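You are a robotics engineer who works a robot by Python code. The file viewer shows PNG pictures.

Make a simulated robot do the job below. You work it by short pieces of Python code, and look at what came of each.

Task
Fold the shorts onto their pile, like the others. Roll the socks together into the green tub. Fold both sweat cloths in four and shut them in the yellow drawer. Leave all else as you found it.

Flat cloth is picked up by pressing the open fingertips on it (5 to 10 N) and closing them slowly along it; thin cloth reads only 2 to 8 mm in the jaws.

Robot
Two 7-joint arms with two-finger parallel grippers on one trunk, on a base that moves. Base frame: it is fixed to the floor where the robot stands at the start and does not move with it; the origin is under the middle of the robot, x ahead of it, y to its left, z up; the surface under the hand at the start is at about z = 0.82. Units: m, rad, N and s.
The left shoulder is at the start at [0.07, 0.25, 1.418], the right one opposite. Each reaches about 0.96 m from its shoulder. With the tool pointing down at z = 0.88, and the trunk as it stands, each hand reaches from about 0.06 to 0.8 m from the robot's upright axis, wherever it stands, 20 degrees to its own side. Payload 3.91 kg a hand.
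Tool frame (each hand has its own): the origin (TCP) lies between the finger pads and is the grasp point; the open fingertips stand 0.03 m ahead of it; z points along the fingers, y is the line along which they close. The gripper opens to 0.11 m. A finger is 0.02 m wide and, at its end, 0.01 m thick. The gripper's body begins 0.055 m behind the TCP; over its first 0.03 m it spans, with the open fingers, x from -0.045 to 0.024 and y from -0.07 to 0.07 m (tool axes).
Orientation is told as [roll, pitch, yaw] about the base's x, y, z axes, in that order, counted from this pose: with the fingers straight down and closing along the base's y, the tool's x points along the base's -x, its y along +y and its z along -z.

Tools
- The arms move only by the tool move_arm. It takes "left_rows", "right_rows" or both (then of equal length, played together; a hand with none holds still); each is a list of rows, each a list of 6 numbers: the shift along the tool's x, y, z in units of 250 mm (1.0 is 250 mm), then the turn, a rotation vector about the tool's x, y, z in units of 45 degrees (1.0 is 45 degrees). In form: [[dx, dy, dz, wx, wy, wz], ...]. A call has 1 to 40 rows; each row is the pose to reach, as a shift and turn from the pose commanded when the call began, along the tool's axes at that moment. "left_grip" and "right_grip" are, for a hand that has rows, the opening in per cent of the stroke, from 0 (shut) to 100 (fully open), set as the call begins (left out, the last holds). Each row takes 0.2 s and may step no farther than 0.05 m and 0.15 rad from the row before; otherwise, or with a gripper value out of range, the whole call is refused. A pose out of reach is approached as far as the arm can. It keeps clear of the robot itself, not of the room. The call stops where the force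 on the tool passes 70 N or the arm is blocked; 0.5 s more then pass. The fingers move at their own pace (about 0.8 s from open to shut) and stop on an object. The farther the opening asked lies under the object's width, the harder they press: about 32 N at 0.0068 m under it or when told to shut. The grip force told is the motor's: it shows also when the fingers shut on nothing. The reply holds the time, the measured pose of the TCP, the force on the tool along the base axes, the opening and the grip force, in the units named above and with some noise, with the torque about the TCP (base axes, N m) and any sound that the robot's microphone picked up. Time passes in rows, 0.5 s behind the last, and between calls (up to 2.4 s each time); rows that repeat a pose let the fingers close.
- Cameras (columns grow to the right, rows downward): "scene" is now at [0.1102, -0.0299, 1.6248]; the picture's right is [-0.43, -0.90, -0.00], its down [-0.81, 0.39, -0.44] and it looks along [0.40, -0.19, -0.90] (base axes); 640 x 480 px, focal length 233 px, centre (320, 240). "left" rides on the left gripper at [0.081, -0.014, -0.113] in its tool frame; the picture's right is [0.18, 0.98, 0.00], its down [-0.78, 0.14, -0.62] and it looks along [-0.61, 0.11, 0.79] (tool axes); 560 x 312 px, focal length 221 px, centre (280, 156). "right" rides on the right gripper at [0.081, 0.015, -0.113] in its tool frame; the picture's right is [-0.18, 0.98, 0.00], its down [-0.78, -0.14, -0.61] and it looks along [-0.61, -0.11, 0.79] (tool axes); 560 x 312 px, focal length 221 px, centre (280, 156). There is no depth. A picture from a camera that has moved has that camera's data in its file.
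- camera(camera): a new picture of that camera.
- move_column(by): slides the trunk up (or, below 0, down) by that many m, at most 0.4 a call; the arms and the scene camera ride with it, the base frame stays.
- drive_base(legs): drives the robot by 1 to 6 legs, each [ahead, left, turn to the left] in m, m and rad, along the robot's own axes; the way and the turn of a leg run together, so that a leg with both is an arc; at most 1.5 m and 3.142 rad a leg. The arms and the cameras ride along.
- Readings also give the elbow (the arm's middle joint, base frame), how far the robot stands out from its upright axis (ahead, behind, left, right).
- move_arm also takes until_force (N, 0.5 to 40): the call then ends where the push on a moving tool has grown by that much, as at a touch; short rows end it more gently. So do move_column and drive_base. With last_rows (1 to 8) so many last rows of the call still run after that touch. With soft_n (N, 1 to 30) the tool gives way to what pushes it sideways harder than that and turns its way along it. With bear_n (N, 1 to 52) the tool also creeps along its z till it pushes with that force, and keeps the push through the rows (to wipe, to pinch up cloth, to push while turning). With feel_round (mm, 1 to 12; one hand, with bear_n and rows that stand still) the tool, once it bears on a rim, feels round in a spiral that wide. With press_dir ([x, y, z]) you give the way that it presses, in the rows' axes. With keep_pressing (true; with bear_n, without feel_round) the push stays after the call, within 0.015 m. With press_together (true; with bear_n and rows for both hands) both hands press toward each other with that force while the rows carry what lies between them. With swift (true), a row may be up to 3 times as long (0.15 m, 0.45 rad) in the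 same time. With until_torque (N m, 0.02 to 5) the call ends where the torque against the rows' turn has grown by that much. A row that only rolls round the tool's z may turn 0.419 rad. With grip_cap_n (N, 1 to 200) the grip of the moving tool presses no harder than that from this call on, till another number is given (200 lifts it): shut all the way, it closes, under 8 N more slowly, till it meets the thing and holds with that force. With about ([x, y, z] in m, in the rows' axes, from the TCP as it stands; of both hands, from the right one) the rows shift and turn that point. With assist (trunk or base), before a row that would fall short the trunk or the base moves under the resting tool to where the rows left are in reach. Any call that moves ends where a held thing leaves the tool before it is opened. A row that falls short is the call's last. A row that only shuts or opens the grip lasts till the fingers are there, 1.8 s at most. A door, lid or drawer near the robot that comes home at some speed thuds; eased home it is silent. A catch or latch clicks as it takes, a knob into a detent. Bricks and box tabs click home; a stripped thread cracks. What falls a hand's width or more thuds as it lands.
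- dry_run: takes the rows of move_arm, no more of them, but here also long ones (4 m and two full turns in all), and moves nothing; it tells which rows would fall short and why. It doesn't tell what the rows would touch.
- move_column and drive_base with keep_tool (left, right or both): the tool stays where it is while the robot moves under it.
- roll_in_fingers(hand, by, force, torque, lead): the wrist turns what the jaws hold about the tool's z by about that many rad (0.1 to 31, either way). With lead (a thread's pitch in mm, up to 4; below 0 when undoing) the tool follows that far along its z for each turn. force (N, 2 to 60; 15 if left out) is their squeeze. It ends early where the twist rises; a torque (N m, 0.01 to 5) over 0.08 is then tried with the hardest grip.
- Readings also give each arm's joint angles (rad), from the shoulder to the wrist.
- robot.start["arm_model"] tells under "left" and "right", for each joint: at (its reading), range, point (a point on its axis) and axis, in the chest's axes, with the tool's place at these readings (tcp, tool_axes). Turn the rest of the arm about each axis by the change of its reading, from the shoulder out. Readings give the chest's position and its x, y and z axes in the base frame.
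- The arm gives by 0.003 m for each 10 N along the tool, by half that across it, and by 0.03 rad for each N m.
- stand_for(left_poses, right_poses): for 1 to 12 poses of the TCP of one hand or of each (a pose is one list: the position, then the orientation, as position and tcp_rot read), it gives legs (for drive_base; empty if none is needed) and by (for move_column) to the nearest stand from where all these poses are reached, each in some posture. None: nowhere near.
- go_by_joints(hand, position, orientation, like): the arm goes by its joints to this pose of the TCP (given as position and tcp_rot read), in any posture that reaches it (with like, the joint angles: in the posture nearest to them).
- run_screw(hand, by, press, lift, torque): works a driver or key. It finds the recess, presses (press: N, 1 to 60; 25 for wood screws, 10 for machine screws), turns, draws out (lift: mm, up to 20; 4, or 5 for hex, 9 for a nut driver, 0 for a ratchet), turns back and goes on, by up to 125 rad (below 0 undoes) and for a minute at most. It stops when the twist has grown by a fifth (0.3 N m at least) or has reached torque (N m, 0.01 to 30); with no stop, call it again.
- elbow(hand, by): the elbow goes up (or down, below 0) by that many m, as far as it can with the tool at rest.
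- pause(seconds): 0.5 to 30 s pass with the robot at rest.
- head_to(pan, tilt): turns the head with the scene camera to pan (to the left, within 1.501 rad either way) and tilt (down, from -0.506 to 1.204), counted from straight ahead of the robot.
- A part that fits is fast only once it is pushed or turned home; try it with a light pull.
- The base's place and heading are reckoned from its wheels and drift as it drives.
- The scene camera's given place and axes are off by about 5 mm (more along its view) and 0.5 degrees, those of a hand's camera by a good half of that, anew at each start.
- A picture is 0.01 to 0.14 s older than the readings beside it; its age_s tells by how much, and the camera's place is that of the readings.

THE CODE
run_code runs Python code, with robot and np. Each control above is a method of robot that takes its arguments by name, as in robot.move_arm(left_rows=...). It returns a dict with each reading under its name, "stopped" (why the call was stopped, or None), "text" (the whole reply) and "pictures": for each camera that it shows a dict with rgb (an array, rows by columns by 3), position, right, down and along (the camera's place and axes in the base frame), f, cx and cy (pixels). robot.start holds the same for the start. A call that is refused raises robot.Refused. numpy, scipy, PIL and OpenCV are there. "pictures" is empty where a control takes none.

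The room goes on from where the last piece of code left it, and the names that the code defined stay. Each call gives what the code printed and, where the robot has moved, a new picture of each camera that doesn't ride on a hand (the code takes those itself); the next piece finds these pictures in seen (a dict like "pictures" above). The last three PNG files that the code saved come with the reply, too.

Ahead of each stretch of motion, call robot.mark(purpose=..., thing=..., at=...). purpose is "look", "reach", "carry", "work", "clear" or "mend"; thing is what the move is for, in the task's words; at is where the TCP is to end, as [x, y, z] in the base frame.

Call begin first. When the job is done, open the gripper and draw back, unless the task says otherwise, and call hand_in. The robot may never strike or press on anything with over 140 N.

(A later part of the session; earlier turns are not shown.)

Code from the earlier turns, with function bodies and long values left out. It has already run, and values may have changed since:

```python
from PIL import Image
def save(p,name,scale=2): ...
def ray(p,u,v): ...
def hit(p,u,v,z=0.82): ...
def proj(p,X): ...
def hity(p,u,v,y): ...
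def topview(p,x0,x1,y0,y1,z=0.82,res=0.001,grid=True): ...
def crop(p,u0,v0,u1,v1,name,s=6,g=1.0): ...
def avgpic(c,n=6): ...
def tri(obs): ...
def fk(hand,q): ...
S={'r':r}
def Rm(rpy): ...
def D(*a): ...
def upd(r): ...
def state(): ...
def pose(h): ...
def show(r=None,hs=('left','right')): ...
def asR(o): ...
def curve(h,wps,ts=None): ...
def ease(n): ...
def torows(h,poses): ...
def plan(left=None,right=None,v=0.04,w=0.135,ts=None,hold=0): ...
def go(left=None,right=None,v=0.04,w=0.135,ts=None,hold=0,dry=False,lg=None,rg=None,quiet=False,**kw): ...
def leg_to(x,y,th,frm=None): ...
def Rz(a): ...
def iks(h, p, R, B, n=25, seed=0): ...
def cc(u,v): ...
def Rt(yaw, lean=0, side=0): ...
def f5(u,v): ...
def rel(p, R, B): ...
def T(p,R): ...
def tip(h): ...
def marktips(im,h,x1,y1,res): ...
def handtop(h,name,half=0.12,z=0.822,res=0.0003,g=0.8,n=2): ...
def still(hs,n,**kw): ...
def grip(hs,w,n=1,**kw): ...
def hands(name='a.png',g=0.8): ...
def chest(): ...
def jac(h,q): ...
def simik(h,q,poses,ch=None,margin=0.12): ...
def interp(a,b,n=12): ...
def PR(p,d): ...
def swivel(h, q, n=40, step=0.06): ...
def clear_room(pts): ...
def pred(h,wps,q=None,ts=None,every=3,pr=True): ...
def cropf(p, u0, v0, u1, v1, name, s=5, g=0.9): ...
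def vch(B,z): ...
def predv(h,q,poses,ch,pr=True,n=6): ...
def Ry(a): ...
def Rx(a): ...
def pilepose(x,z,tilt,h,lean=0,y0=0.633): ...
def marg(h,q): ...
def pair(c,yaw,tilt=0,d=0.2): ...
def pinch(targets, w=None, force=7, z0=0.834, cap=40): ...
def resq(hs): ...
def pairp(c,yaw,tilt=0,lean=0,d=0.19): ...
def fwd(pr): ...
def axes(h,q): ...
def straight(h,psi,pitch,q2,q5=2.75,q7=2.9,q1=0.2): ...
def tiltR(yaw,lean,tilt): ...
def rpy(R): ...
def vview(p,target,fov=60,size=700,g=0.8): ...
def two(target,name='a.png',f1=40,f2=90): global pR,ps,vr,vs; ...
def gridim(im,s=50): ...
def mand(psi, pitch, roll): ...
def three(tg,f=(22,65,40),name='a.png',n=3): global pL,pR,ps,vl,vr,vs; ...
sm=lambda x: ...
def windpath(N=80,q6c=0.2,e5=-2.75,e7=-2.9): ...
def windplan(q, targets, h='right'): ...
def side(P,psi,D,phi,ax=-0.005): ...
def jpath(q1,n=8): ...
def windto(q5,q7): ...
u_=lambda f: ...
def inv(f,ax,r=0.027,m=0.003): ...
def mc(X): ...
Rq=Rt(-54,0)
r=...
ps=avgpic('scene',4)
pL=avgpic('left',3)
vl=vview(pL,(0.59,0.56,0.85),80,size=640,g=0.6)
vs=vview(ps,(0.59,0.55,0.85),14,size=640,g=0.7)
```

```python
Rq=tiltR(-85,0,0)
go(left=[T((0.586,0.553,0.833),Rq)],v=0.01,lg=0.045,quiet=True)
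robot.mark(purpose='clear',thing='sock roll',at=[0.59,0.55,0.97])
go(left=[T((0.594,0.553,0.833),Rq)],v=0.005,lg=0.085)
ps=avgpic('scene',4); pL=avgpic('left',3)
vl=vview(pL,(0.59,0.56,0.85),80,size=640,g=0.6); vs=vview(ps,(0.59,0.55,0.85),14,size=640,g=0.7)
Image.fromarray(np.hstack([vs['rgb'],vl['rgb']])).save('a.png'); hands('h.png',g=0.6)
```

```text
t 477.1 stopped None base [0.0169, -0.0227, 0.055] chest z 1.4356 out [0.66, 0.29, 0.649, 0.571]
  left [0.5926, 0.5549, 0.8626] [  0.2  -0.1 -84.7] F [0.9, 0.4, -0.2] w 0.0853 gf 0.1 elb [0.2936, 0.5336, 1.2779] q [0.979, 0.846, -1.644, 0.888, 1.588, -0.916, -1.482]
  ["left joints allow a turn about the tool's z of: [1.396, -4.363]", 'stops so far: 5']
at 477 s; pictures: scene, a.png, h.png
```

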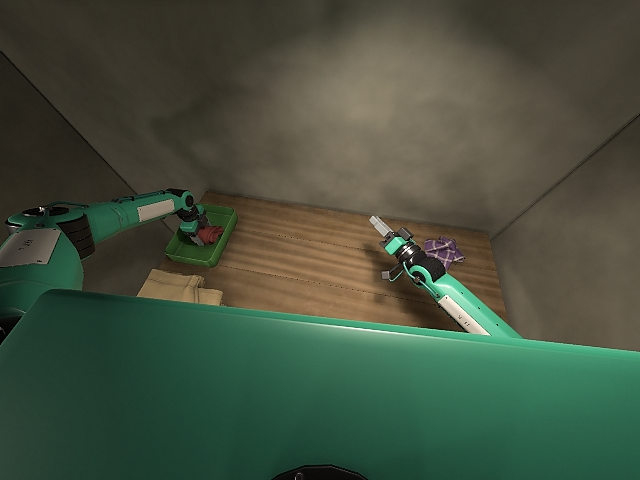

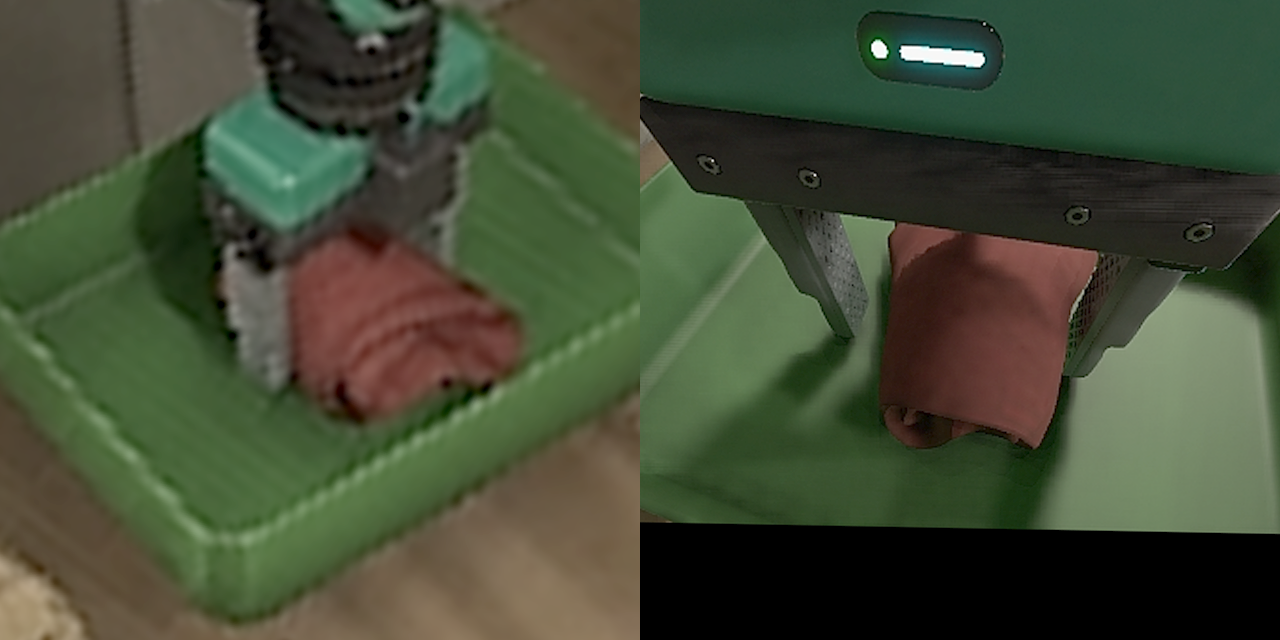

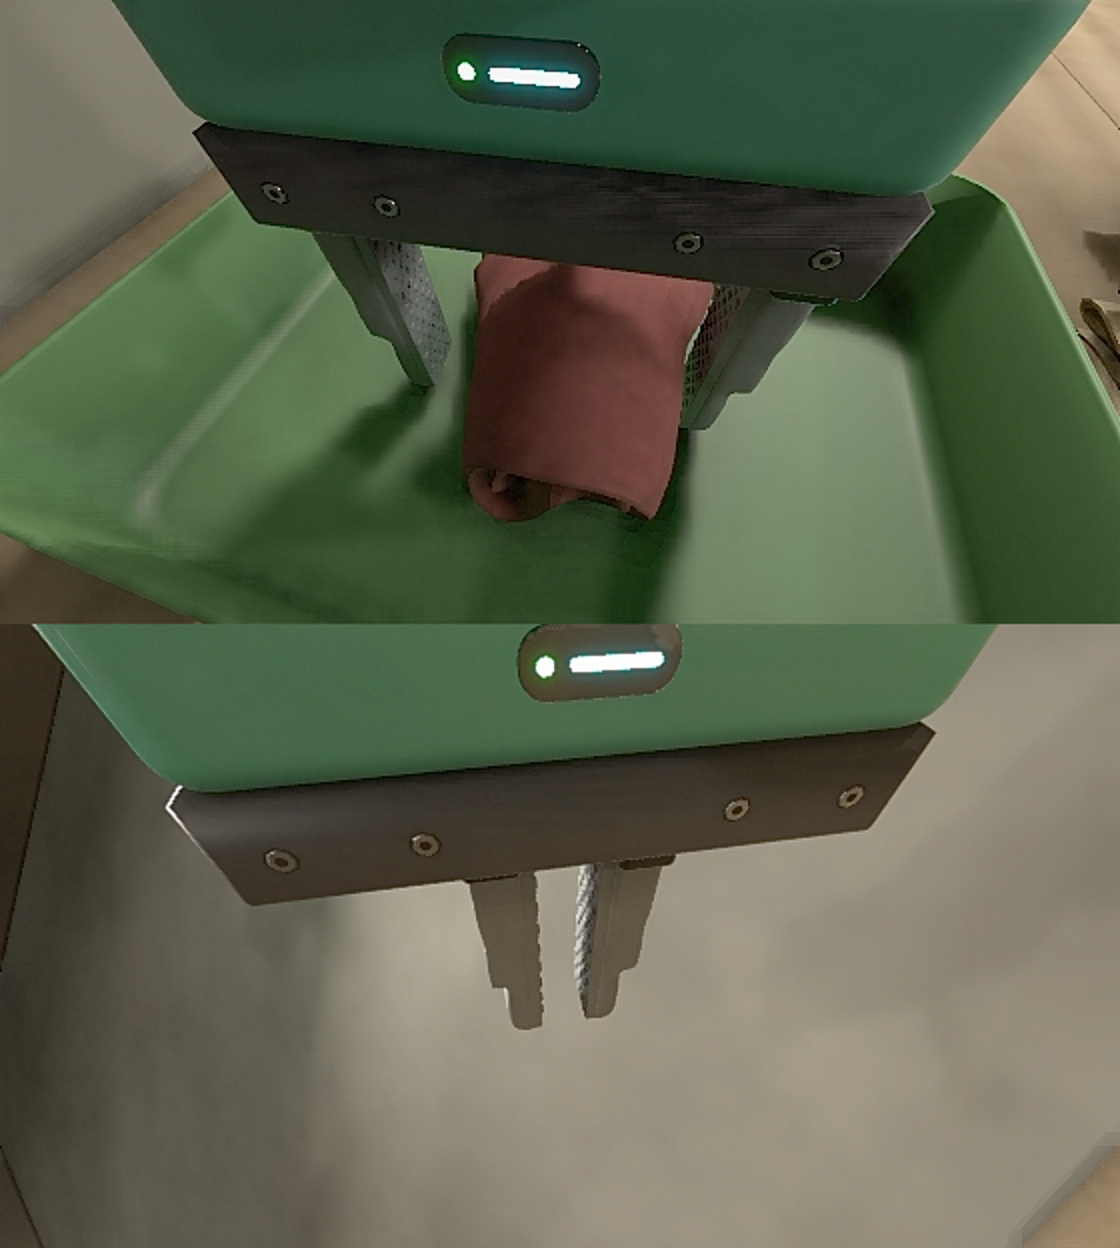

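```python
r=grip(('left',),0.11,n=1)
go(left=[T((0.591,0.553,0.885),Rq),T((0.585,0.53,0.96),tiltR(-80,0,0))],v=0.03)
ps=avgpic('scene',6); pL=avgpic('left',3)
vl=vview(pL,(0.59,0.55,0.85),60,size=640,g=0.6); vs=vview(ps,(0.59,0.55,0.85),14,size=640,g=0.7)
Image.fromarray(np.hstack([vs['rgb'],vl['rgb']])).save('a.png'); hands('h.png',g=0.6)
Image.fromarray(topview(ps,0.3,0.85,-0.65,0.75,z=0.83,res=0.001)).save('top.png')
```

```text
t 479.9 stopped None base [0.0169, -0.0227, 0.055] chest z 1.4329 out [0.667, 0.29, 0.657, 0.57]
  left [0.5881, 0.5291, 0.9915] [ -0.1   0.5 -80.3] F [-0.2, 0.9, -0.3] w 0.1098 gf 0.0 elb [0.2584, 0.5817, 1.3508] q [1.185, 1.049, -1.665, 1.306, 1.478, -1.11, -1.168]
  ["left joints allow a turn about the tool's z of: [1.745, -4.189]", 'stops so far: 5']
at 480 s; pictures: scene, a.png, h.png, top.png
```

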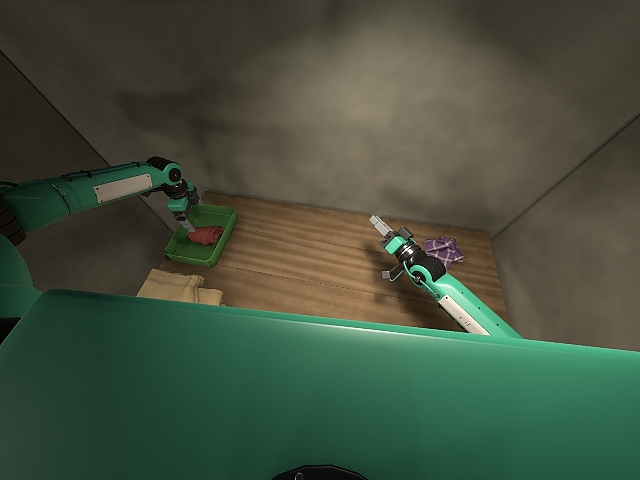

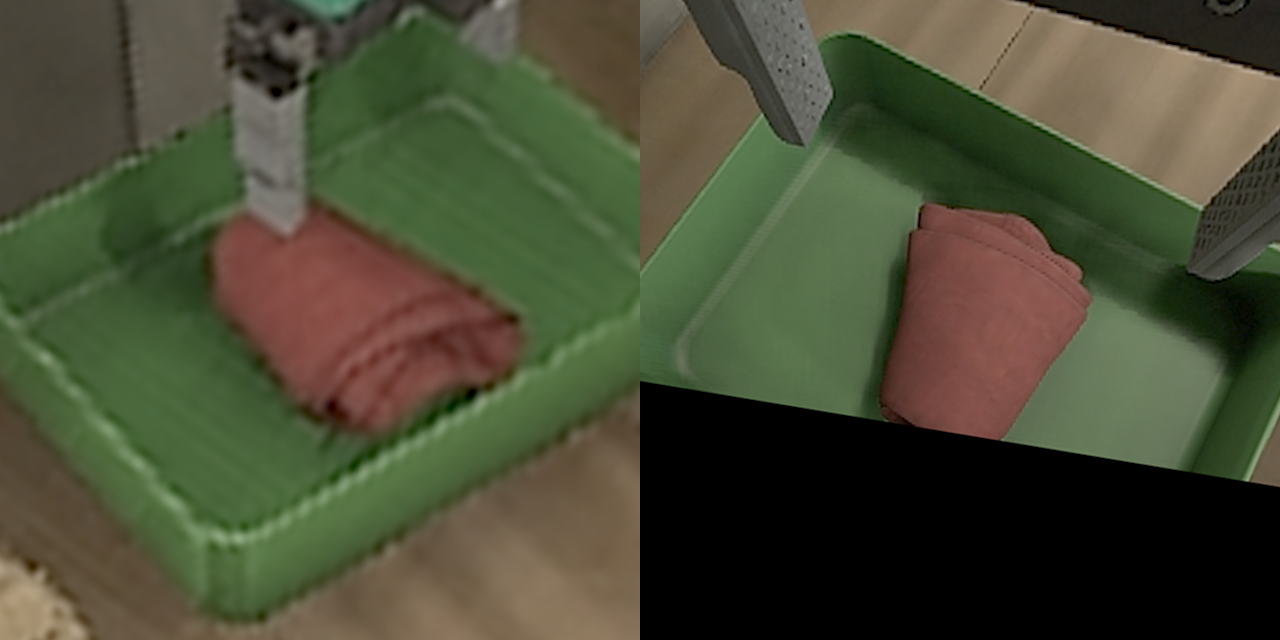

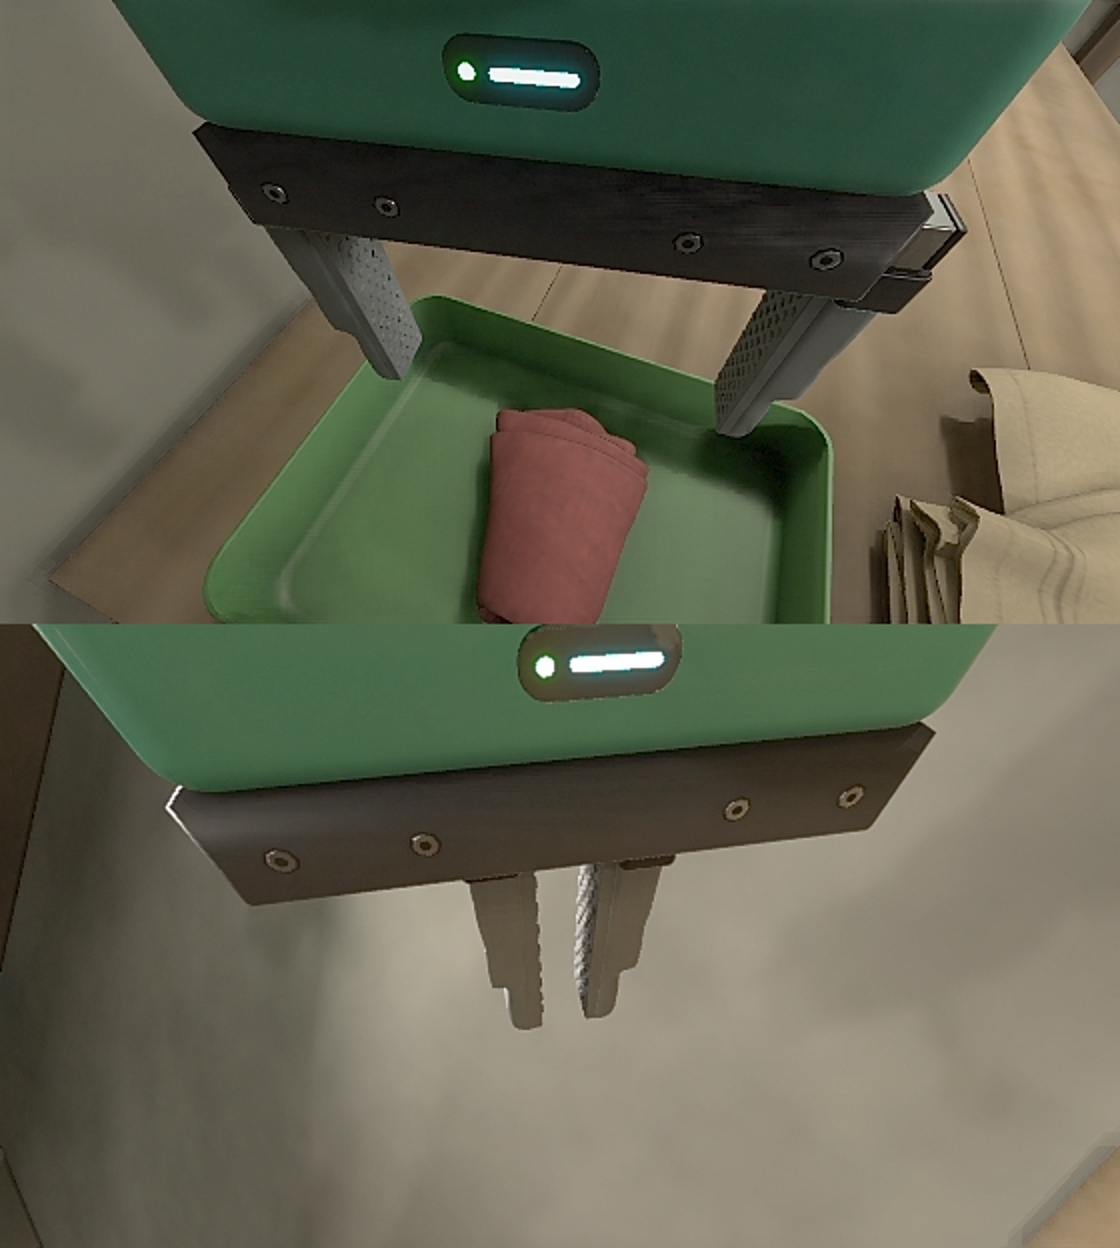

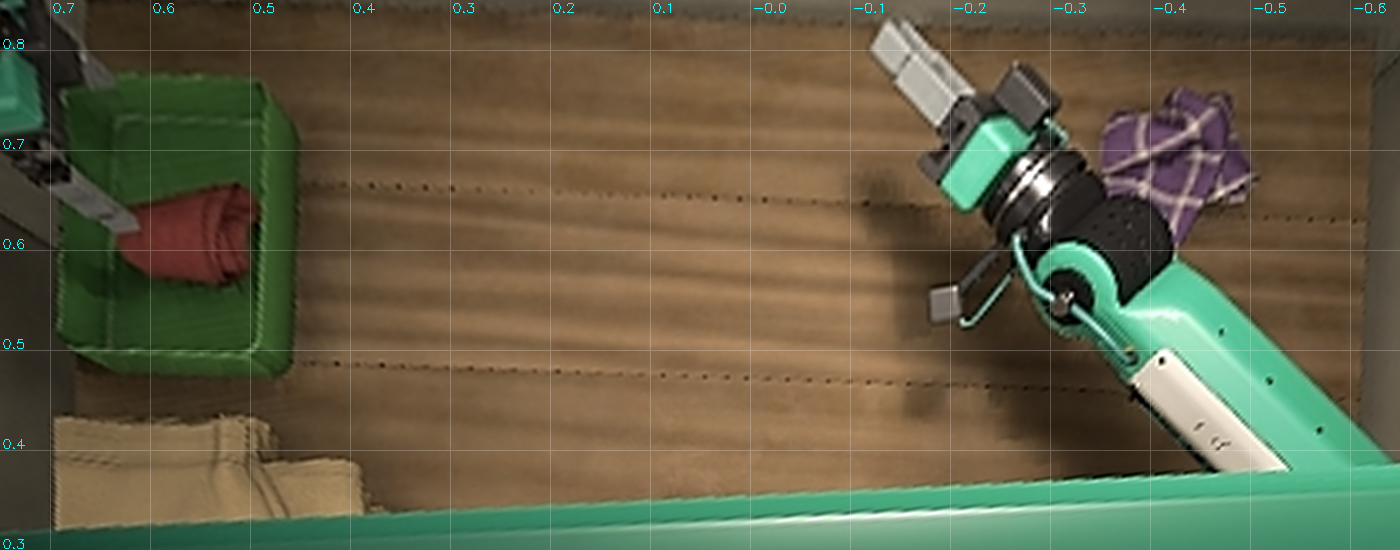

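```python
b=S['r']['robot x, y, heading']; B=(b[0],b[1],b[2],1.433)
for yaw,ln in ((-20,20),(0,20),(-45,20)):
    Pt,Rr=T((0.66,-0.40,0.94),Rt(yaw,ln))
    sol=iks('right',Pt,Rr,B,n=40)
    for q,pt in sorted(sol,key=lambda s:s[1][3][1]):
        if pt[3][2]<1.3 and abs(q[4])<2.0 and clear_room(pt)>0.08: print(yaw,q.round(2),pt[3].round(2),round(clear_room(pt),3))
ps=avgpic('scene',8); vs=vview(ps,(0.69,-0.42,0.84),16,size=800,g=0.7); Image.fromarray(vs['rgb']).save('a.png')
```

```text
-20 [ 0.3   0.53 -0.25  1.55  0.38 -1.43  0.61] [ 0.23 -0.46  1.11] 0.096
-20 [ 0.27  0.36 -0.04  1.55  0.22 -1.49  0.43] [ 0.23 -0.4   1.08] 0.156
-20 [ 0.28  0.23  0.1   1.55  0.1  -1.51  0.29] [ 0.23 -0.35  1.07] 0.202
-20 [ 0.29  0.12  0.22  1.55 -0.01 -1.52  0.17] [ 0.23 -0.31  1.06] 0.206
-20 [ 0.32  0.03  0.32  1.55 -0.1  -1.51  0.07] [ 0.24 -0.28  1.06] 0.206
-20 [ 0.33 -0.01  0.37  1.55 -0.14 -1.51  0.02] [ 0.25 -0.26  1.06] 0.206
-20 [ 0.39 -0.13  0.52  1.55 -0.27 -1.48 -0.12] [ 0.26 -0.21  1.07] 0.206
-20 [ 0.48 -0.26  0.7   1.55 -0.4  -1.42 -0.28] [ 0.29 -0.17  1.09] 0.206
-20 [ 0.6  -0.37  0.91  1.55 -0.54 -1.35 -0.43] [ 0.31 -0.13  1.13] 0.206
-20 [ 0.62 -0.38  0.95  1.55 -0.56 -1.33 -0.45] [ 0.32 -0.12  1.13] 0.206
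-20 [ 0.62 -0.38  0.95  1.55 -0.56 -1.33 -0.45] [ 0.32 -0.12  1.13] 0.206
0 [ 0.27  0.53 -0.18  1.54  0.5  -1.38  0.2 ] [ 0.22 -0.46  1.11] 0.094
0 [ 0.26  0.41 -0.04  1.54  0.39 -1.44  0.08] [ 0.22 -0.42  1.08] 0.135
0 [ 0.28  0.16  0.24  1.54  0.15 -1.51 -0.19] [ 0.23 -0.33  1.06] 0.18
0 [ 0.68 -0.37  1.06  1.54 -0.49 -1.39 -0.89] [ 0.34 -0.12  1.15] 0.18
0 [ 0.69 -0.38  1.08  1.54 -0.5  -1.38 -0.91] [ 0.34 -0.12  1.15] 0.18
-45 [ 0.39  0.57 -0.42  1.51  0.35 -1.52  1.15] [ 0.26 -0.47  1.13] 0.086
-45 [ 0.39  0.57 -0.42  1.51  0.35 -1.52  1.14] [ 0.26 -0.47  1.13] 0.087
-45 [ 0.38  0.55 -0.38  1.51  0.32 -1.53  1.12] [ 0.26 -0.46  1.12] 0.095
-45 [ 0.32  0.28 -0.04  1.51  0.02 -1.58  0.82] [ 0.24 -0.37  1.07] 0.187
-45 [ 0.32  0.28 -0.04  1.51  0.02 -1.58  0.82] [ 0.24 -0.37  1.07] 0.188
-45 [ 0.32  0.26 -0.02  1.51  0.01 -1.58  0.81] [ 0.24 -0.36  1.07] 0.192
-45 [ 0.33  0.09  0.17  1.51 -0.18 -1.57  0.63] [ 0.25 -0.3   1.06] 0.233
-45 [ 0.33  0.07  0.2   1.51 -0.2  -1.56  0.6 ] [ 0.25 -0.29  1.06] 0.233
-45 [ 0.41 -0.14  0.46  1.51 -0.44 -1.49  0.37] [ 0.27 -0.21  1.08] 0.233
-45 [ 0.47 -0.25  0.62  1.51 -0.55 -1.42  0.25] [ 0.29 -0.17  1.09] 0.233
-45 [ 0.56 -0.35  0.79  1.51 -0.67 -1.34  0.13] [ 0.31 -0.13  1.12] 0.233
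-45 [ 0.59 -0.37  0.84  1.51 -0.7  -1.32  0.11] [ 0.31 -0.12  1.13] 0.233
at 480 s; pictures: a.png
```

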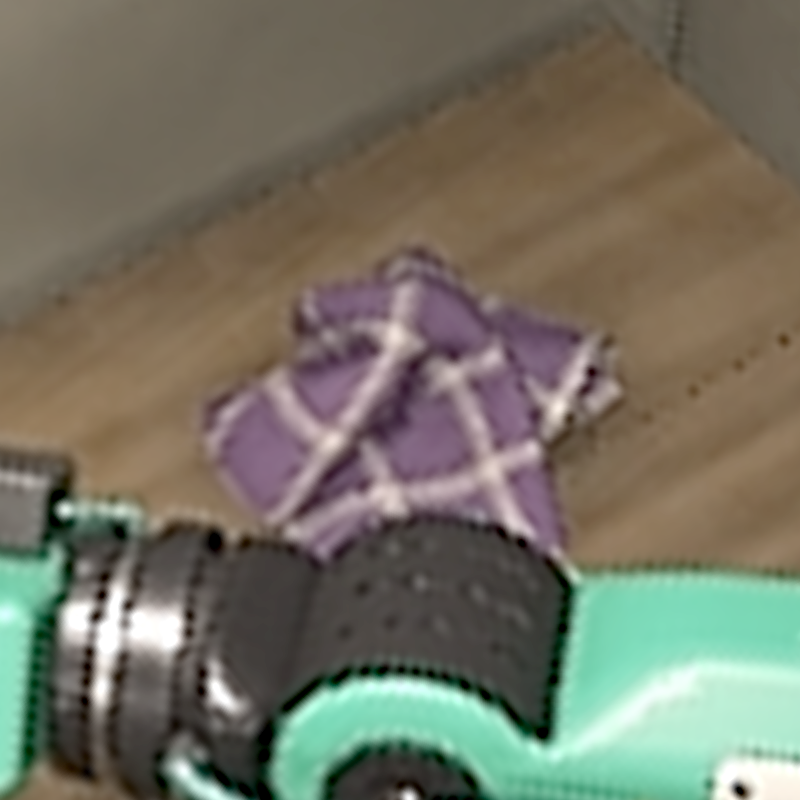

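```python
Pt,Rr=T((0.70,-0.41,0.93),Rt(-15,8))
sol=[s for s in iks('right',Pt,Rr,B,n=60) if abs(s[0][4])<1.0 and s[0][5]<0]
qT=min(sol,key=lambda s:abs(s[1][3][1]+0.34))[0]; print(qT.round(2))
c,Q=chest(); q0=np.array(S['r']['right_joint angles'])
for s in np.linspace(0,1,9):
    P,R,pt=fk('right',q0+(qT-q0)*s); P=Q@P+c; R=Q@R; pt=pt@Q.T+c
    print((P+0.03*R[:,2]).round(2),'cam',(P+R@[0.1,0.015,-0.113]).round(2),'elb',pt[3].round(2),'wr',pt[5].round(2))
```

```text
[ 0.51  0.17  0.21  1.22  0.04 -1.61  0.06]
[ 0.6  -0.09  1.08] cam [ 0.44 -0.14  1.01] elb [ 0.17 -0.49  1.11] wr [ 0.44 -0.24  1.08]
[ 0.67 -0.16  1.14] cam [ 0.5  -0.14  1.1 ] elb [ 0.18 -0.47  1.1 ] wr [ 0.49 -0.26  1.09]
[ 0.73 -0.25  1.19] cam [ 0.57 -0.19  1.19] elb [ 0.2  -0.45  1.1 ] wr [ 0.53 -0.28  1.11]
[ 0.77 -0.35  1.2 ] cam [ 0.61 -0.29  1.24] elb [ 0.22 -0.43  1.09] wr [ 0.57 -0.3   1.12]
[ 0.78 -0.44  1.17] cam [ 0.62 -0.4   1.24] elb [ 0.24 -0.41  1.09] wr [ 0.6  -0.32  1.14]
[ 0.77 -0.51  1.11] cam [ 0.61 -0.47  1.18] elb [ 0.26 -0.39  1.09] wr [ 0.62 -0.35  1.15]
[ 0.75 -0.52  1.03] cam [ 0.6  -0.48  1.11] elb [ 0.28 -0.37  1.09] wr [ 0.65 -0.37  1.15]
[ 0.73 -0.48  0.97] cam [ 0.59 -0.43  1.06] elb [ 0.3  -0.34  1.09] wr [ 0.66 -0.38  1.15]
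[ 0.71 -0.4   0.93] cam [ 0.6  -0.36  1.06] elb [ 0.32 -0.32  1.1 ] wr [ 0.68 -0.4   1.15]
at 480 s; pictures: none, as the robot has not moved
```

```python
robot.mark(purpose='reach',thing='purple sweat cloth',at=[float(x) for x in Pt])
r=upd(robot.go_by_joints(hand='right',position=[float(x) for x in Pt],orientation=[float(x) for x in rpy(Rr)],like=[float(x) for x in qT])); show(r,('right',))
pR=handtop('right','a.png',half=0.14,z=0.835,g=0.7,res=0.00035); hands('h.png',g=0.7)
```

```text
t 484.2 stopped None base [0.0169, -0.0227, 0.055] chest z 1.4346 out [0.692, 0.29, 0.658, 0.485]
  right [0.6969, -0.4099, 0.9597] [ -0.3  -8.1 -14.8] F [0.5, -0.4, 0.0] w 0.0137 gf 0.1 elb [0.3088, -0.3305, 1.0932] q [0.478, 0.178, 0.209, 1.265, 0.049, -1.627, 0.059]
  ['stops so far: 5']
at 484 s; pictures: scene, a.png, h.png
```

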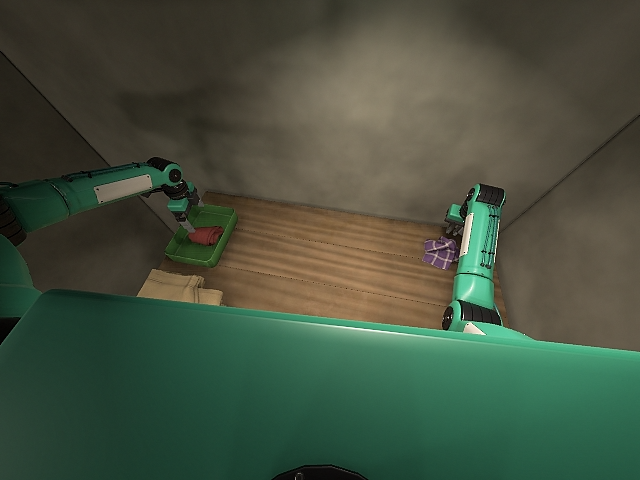

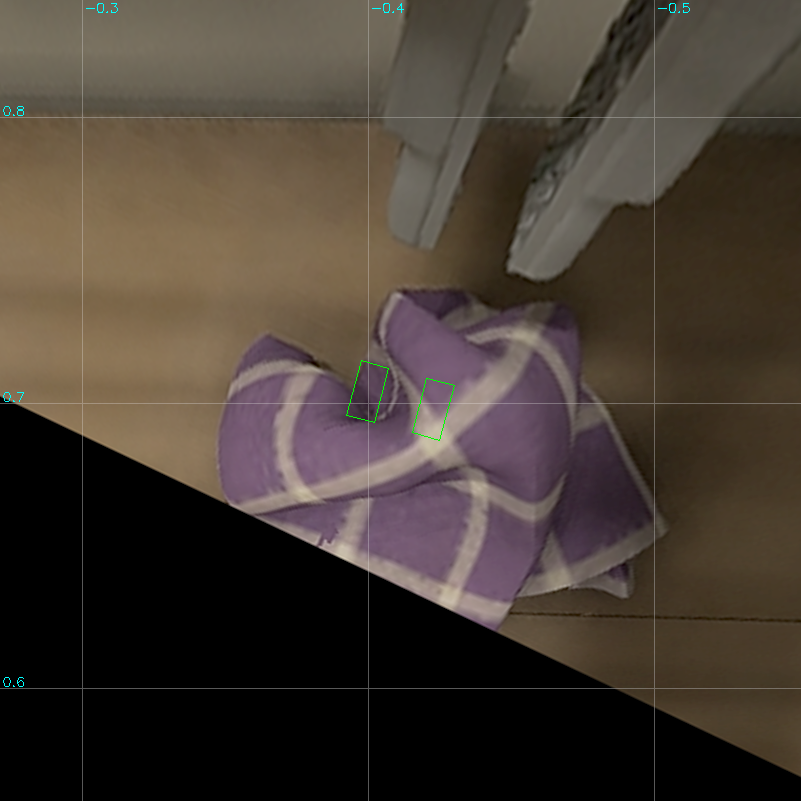

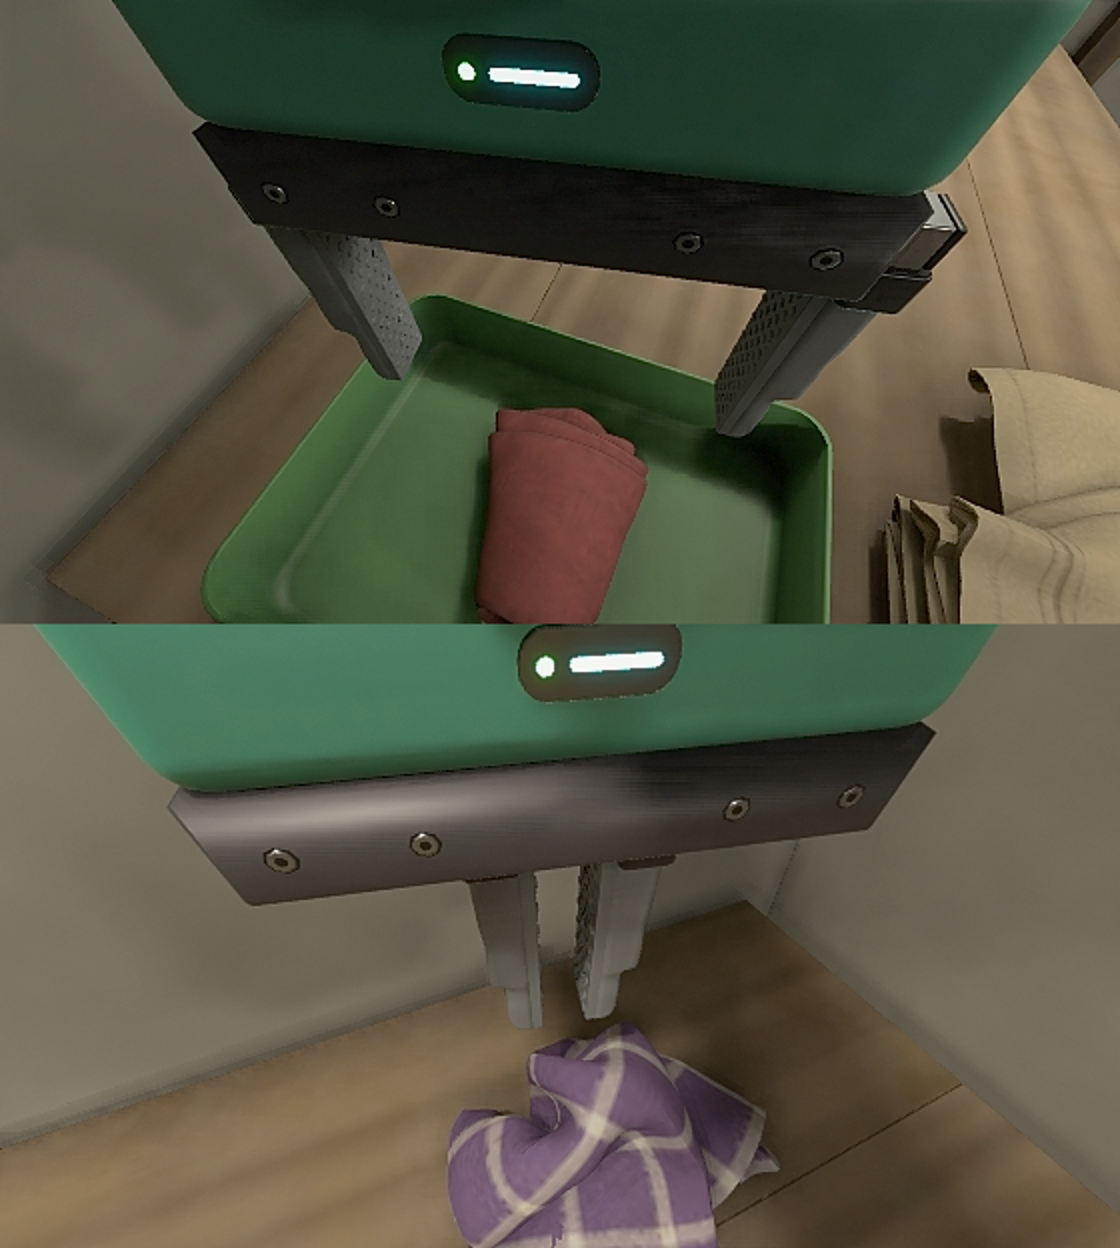

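```python
pR=avgpic('right',6); ps=avgpic('scene',10)
vr=vview(pR,(0.68,-0.43,0.84),50,size=800,g=0.7); vs=vview(ps,(0.68,-0.42,0.84),14,size=800,g=0.7)
Image.fromarray(np.hstack([gridim(vs['rgb']),gridim(vr['rgb'])])).save('a.png')
Image.fromarray(topview(ps,0.55,0.8,-0.55,-0.3,z=0.83,res=0.0003)).save('top.png')
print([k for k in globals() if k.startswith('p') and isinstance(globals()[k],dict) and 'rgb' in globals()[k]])
import os; print(os.listdir('.'))
```

```text
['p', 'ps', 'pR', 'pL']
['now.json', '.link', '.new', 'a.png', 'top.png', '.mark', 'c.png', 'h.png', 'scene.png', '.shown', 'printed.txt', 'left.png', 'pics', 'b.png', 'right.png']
at 484 s; pictures: a.png, top.png
```

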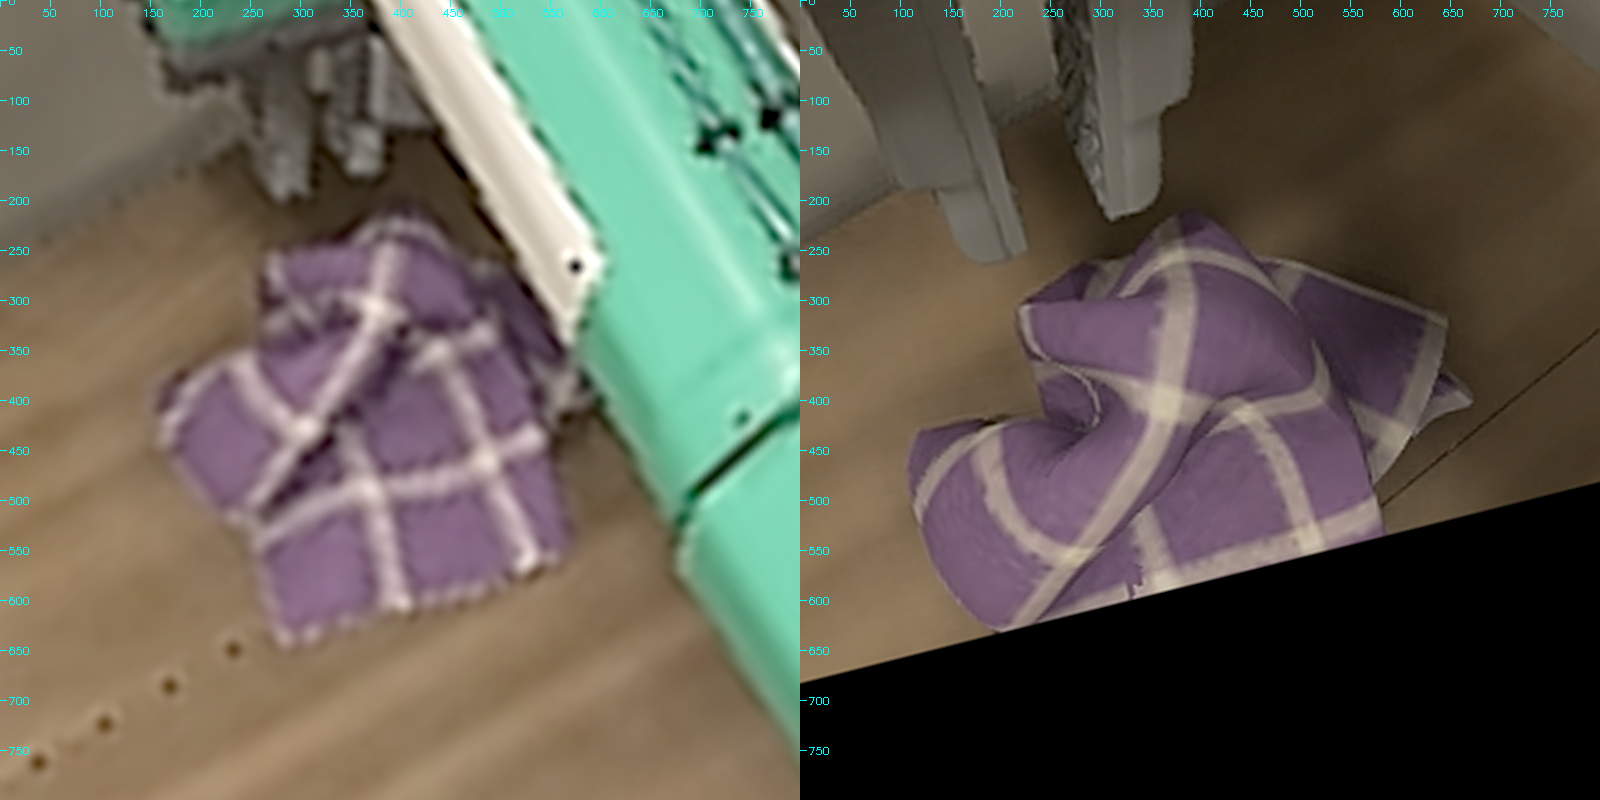

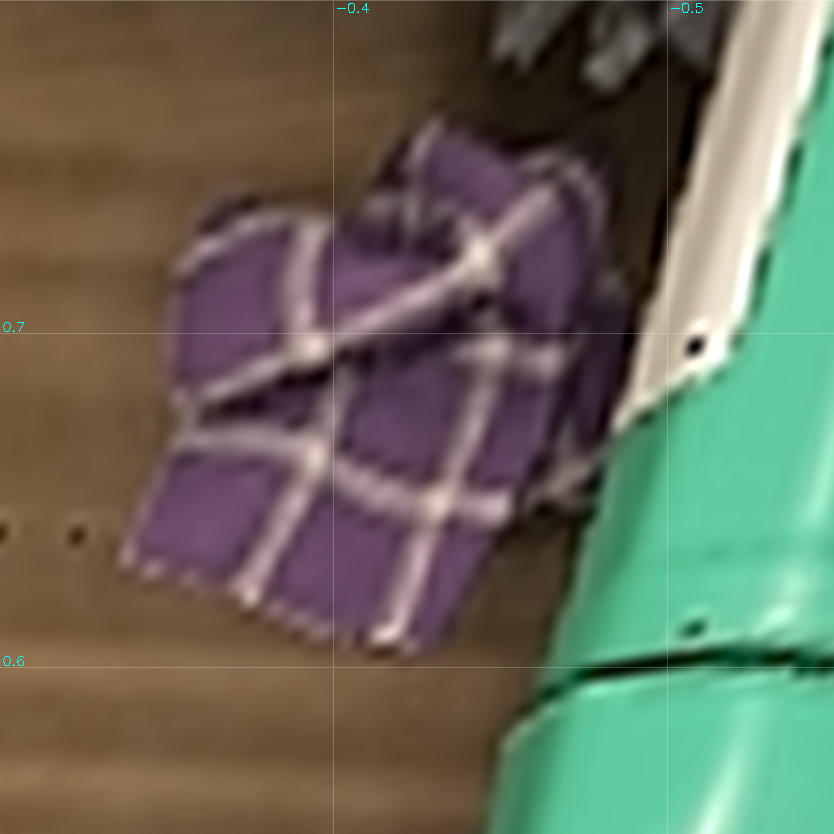

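```python
W=[T((0.634,-0.36,0.875),Rt(27,0))]
pred('right',W)
robot.mark(purpose='reach',thing='purple sweat cloth (corner)',at=[0.632,-0.36,0.853])
go(right=W,rg=0.042,v=0.035)
pR=handtop('right','a.png',half=0.1,z=0.823,g=0.7,res=0.00025); hands('h.png',g=0.7)
```

```text
right [ 0.691 -0.406  0.955] q [ 0.47  0.19  0.19  1.25  0.07 -1.63  0.01] elb [ 0.31 -0.33  1.1 ] gap 0.181 err 0.000 0.000
   right [ 0.658 -0.379  0.926] q [ 0.4   0.21  0.1   1.29  0.16 -1.66 -0.29] elb [ 0.28 -0.34  1.08] gap 0.202 err 0.000 0.000
   right [ 0.634 -0.36   0.905] q [ 0.35  0.24  0.02  1.31  0.22 -1.67 -0.49] elb [ 0.26 -0.35  1.08] gap 0.207 err 0.000 0.000
t 486.1 stopped None base [0.0169, -0.0227, 0.055] chest z 1.4346 out [0.667, 0.29, 0.657, 0.434]
  right [0.6311, -0.3586, 0.9065] [ 0.2 -0.3 27. ] F [0.2, -0.7, -0.1] w 0.0423 gf 0.1 elb [0.2563, -0.3497, 1.0752] q [0.337, 0.239, 0.014, 1.339, 0.229, -1.679, -0.483]
  ["right joints allow a turn about the tool's z of: [2.967, -2.967]", 'stops so far: 5']
at 486 s; pictures: scene, a.png, h.png
```

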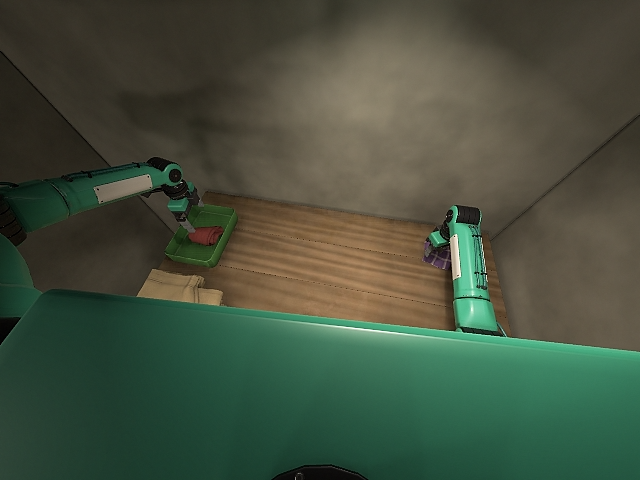

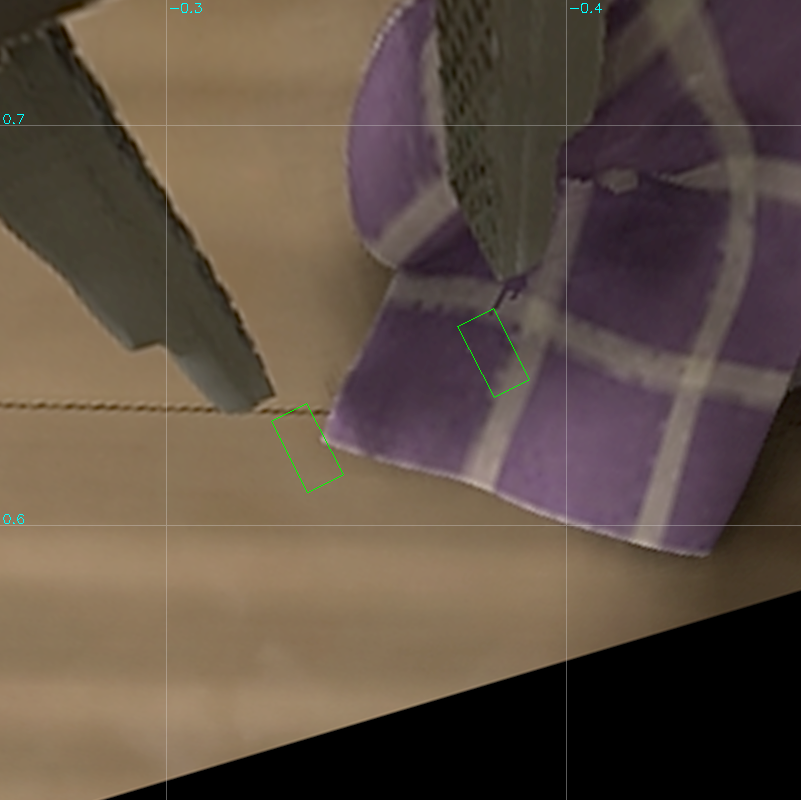

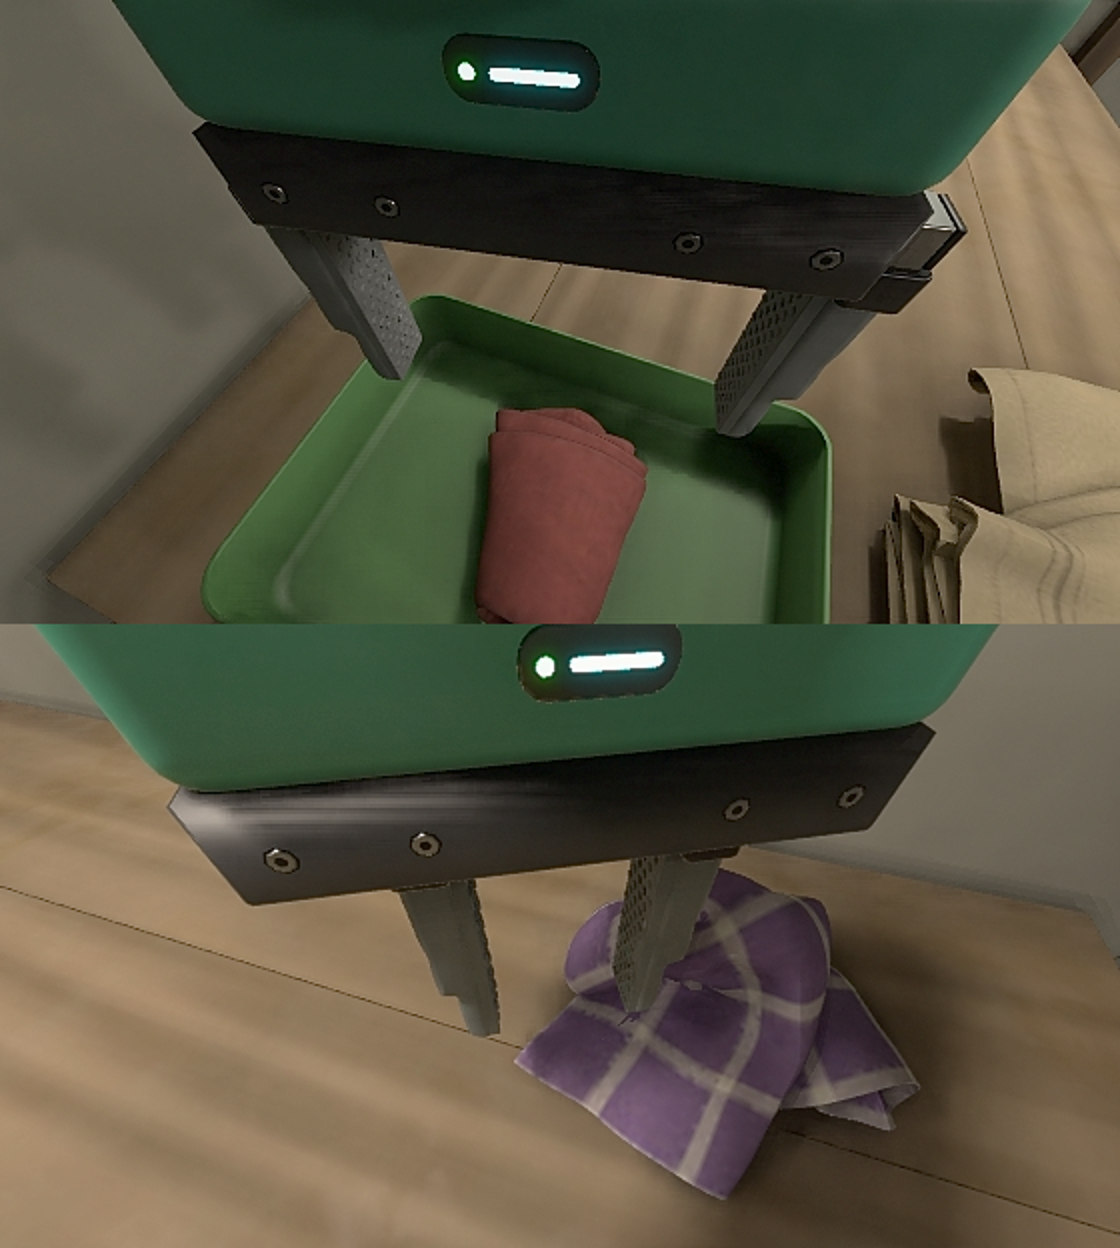

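```python
r=pinch({'right':((0.636,-0.366),Rt(27,0))},w=0.04,force=7,z0=0.829)
resq(('right',))
hands('h.png',g=0.7)
```

```text
pressed [(array([ 0.6385, -0.3688,  0.8223]), [-2.1, 0.3, 6.8])]
t 494.7 stopped None base [0.0169, -0.0227, 0.055] chest z 1.4349 out [0.666, 0.29, 0.658, 0.445]
  right [0.6381, -0.3699, 0.8531] [-0.3 -0.1 26.6] F [1.4, -1.7, 7.1] w 0.0016 gf 0.3 elb [0.2685, -0.3509, 1.0811] q [0.365, 0.237, 0.002, 1.154, 0.22, -1.522, -0.51]
  ["right joints allow a turn about the tool's z of: [4.014, -2.793]", 'stops so far: 5']
at 495 s; pictures: scene, h.png
```

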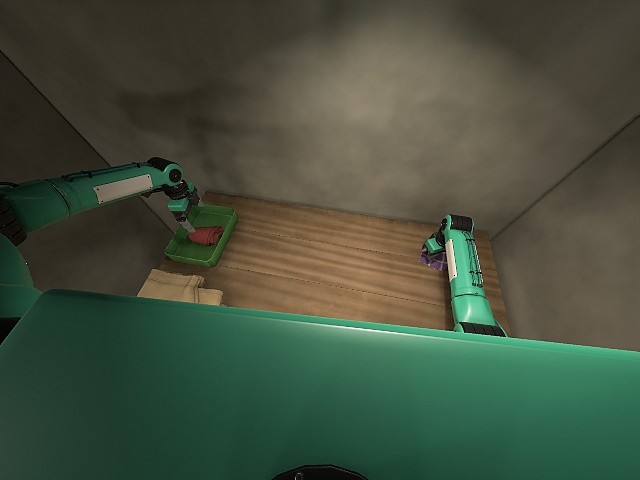

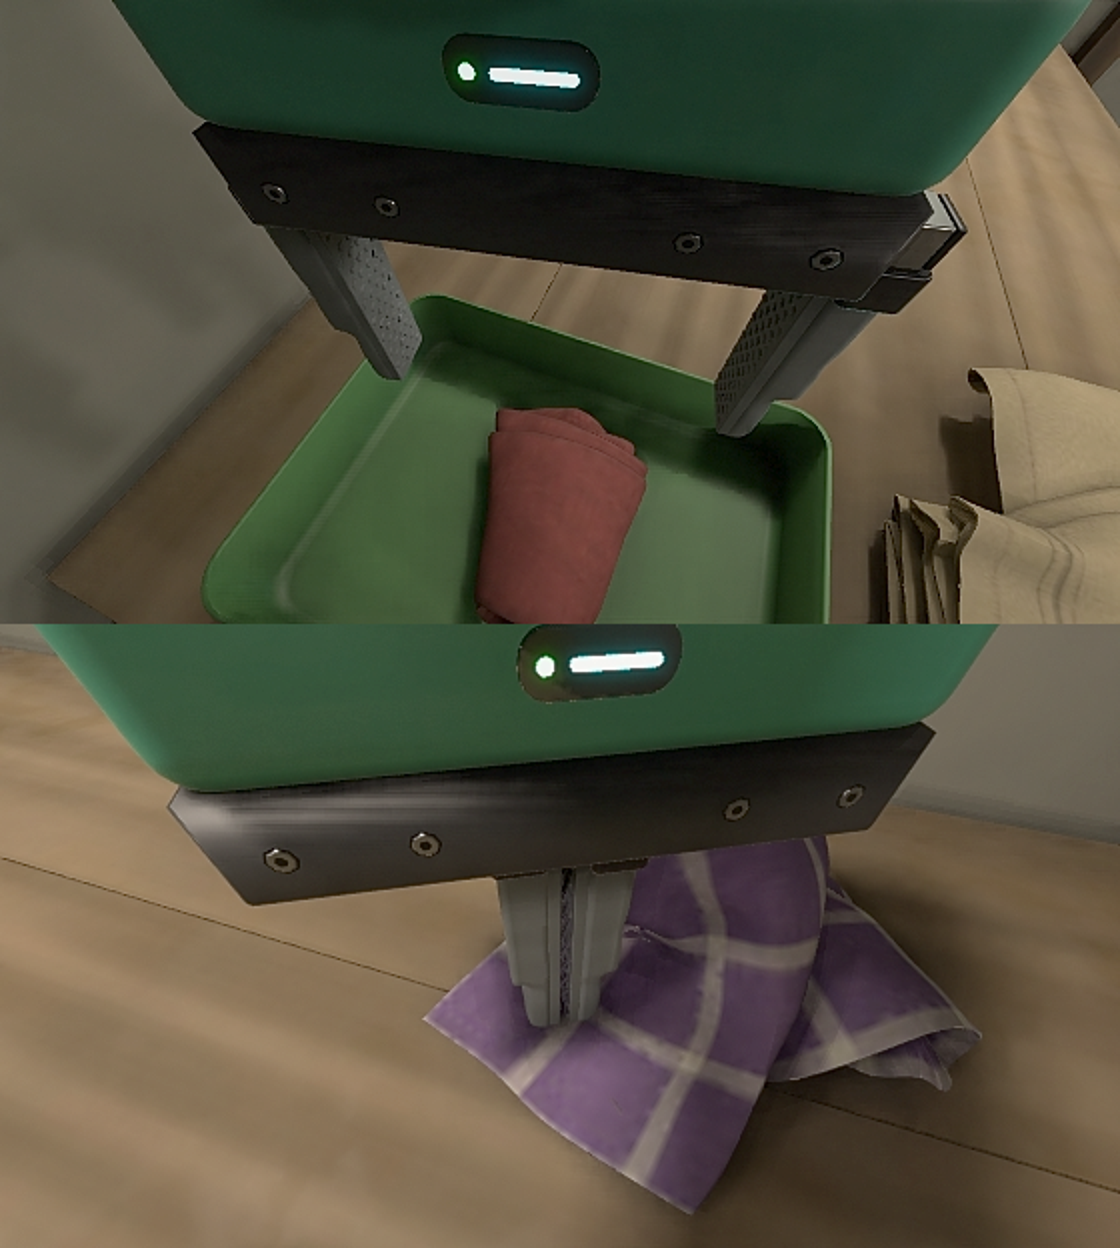

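```python
pR=avgpic('right',2); 
uv=(560-424/2,312-(1019-624)/2); Xc=hit(pR,*uv,0.8215); print(Xc)
d=np.array([np.cos(np.radians(-63)),np.sin(np.radians(-63))]); cxy=Xc[:2]+0.03*d
robot.mark(purpose='mend',thing='purple sweat cloth (corner)',at=[cxy[0],cxy[1],0.852])
t=tip('right')
go(right=[T((t[0],t[1],0.832),Rt(27,0))],v=0.02,quiet=True)
go(right=[T((cxy[0],cxy[1],0.828),Rt(27,0))],v=0.02,rg=0.04,quiet=True)
def mom(h):
    r=S['r']; R=pose(h)[1]; F=np.array(r[h+'_wrist_force']); M=np.array(r[h+'_moment']); Mt=M+np.cross(-0.03*R[:,2],F)
    return (R.T@Mt).round(3),F,'offset along tool y: %.3f'%((R.T@Mt)[0]/(R.T@F)[2])
r=still(('right',),6,bear_n=7); print(tip('right'),mom('right'))
handtop('right','a.png',half=0.1,z=0.822,g=0.7,res=0.00025)
```

```text
[ 0.6165 -0.3247  0.8215]
[ 0.6314 -0.3533  0.8235] (array([0.17 , 0.043, 0.039]), array([-1.3, -0.6,  6.9]), 'offset along tool y: -0.025')
at 498 s; pictures: scene, a.png
```

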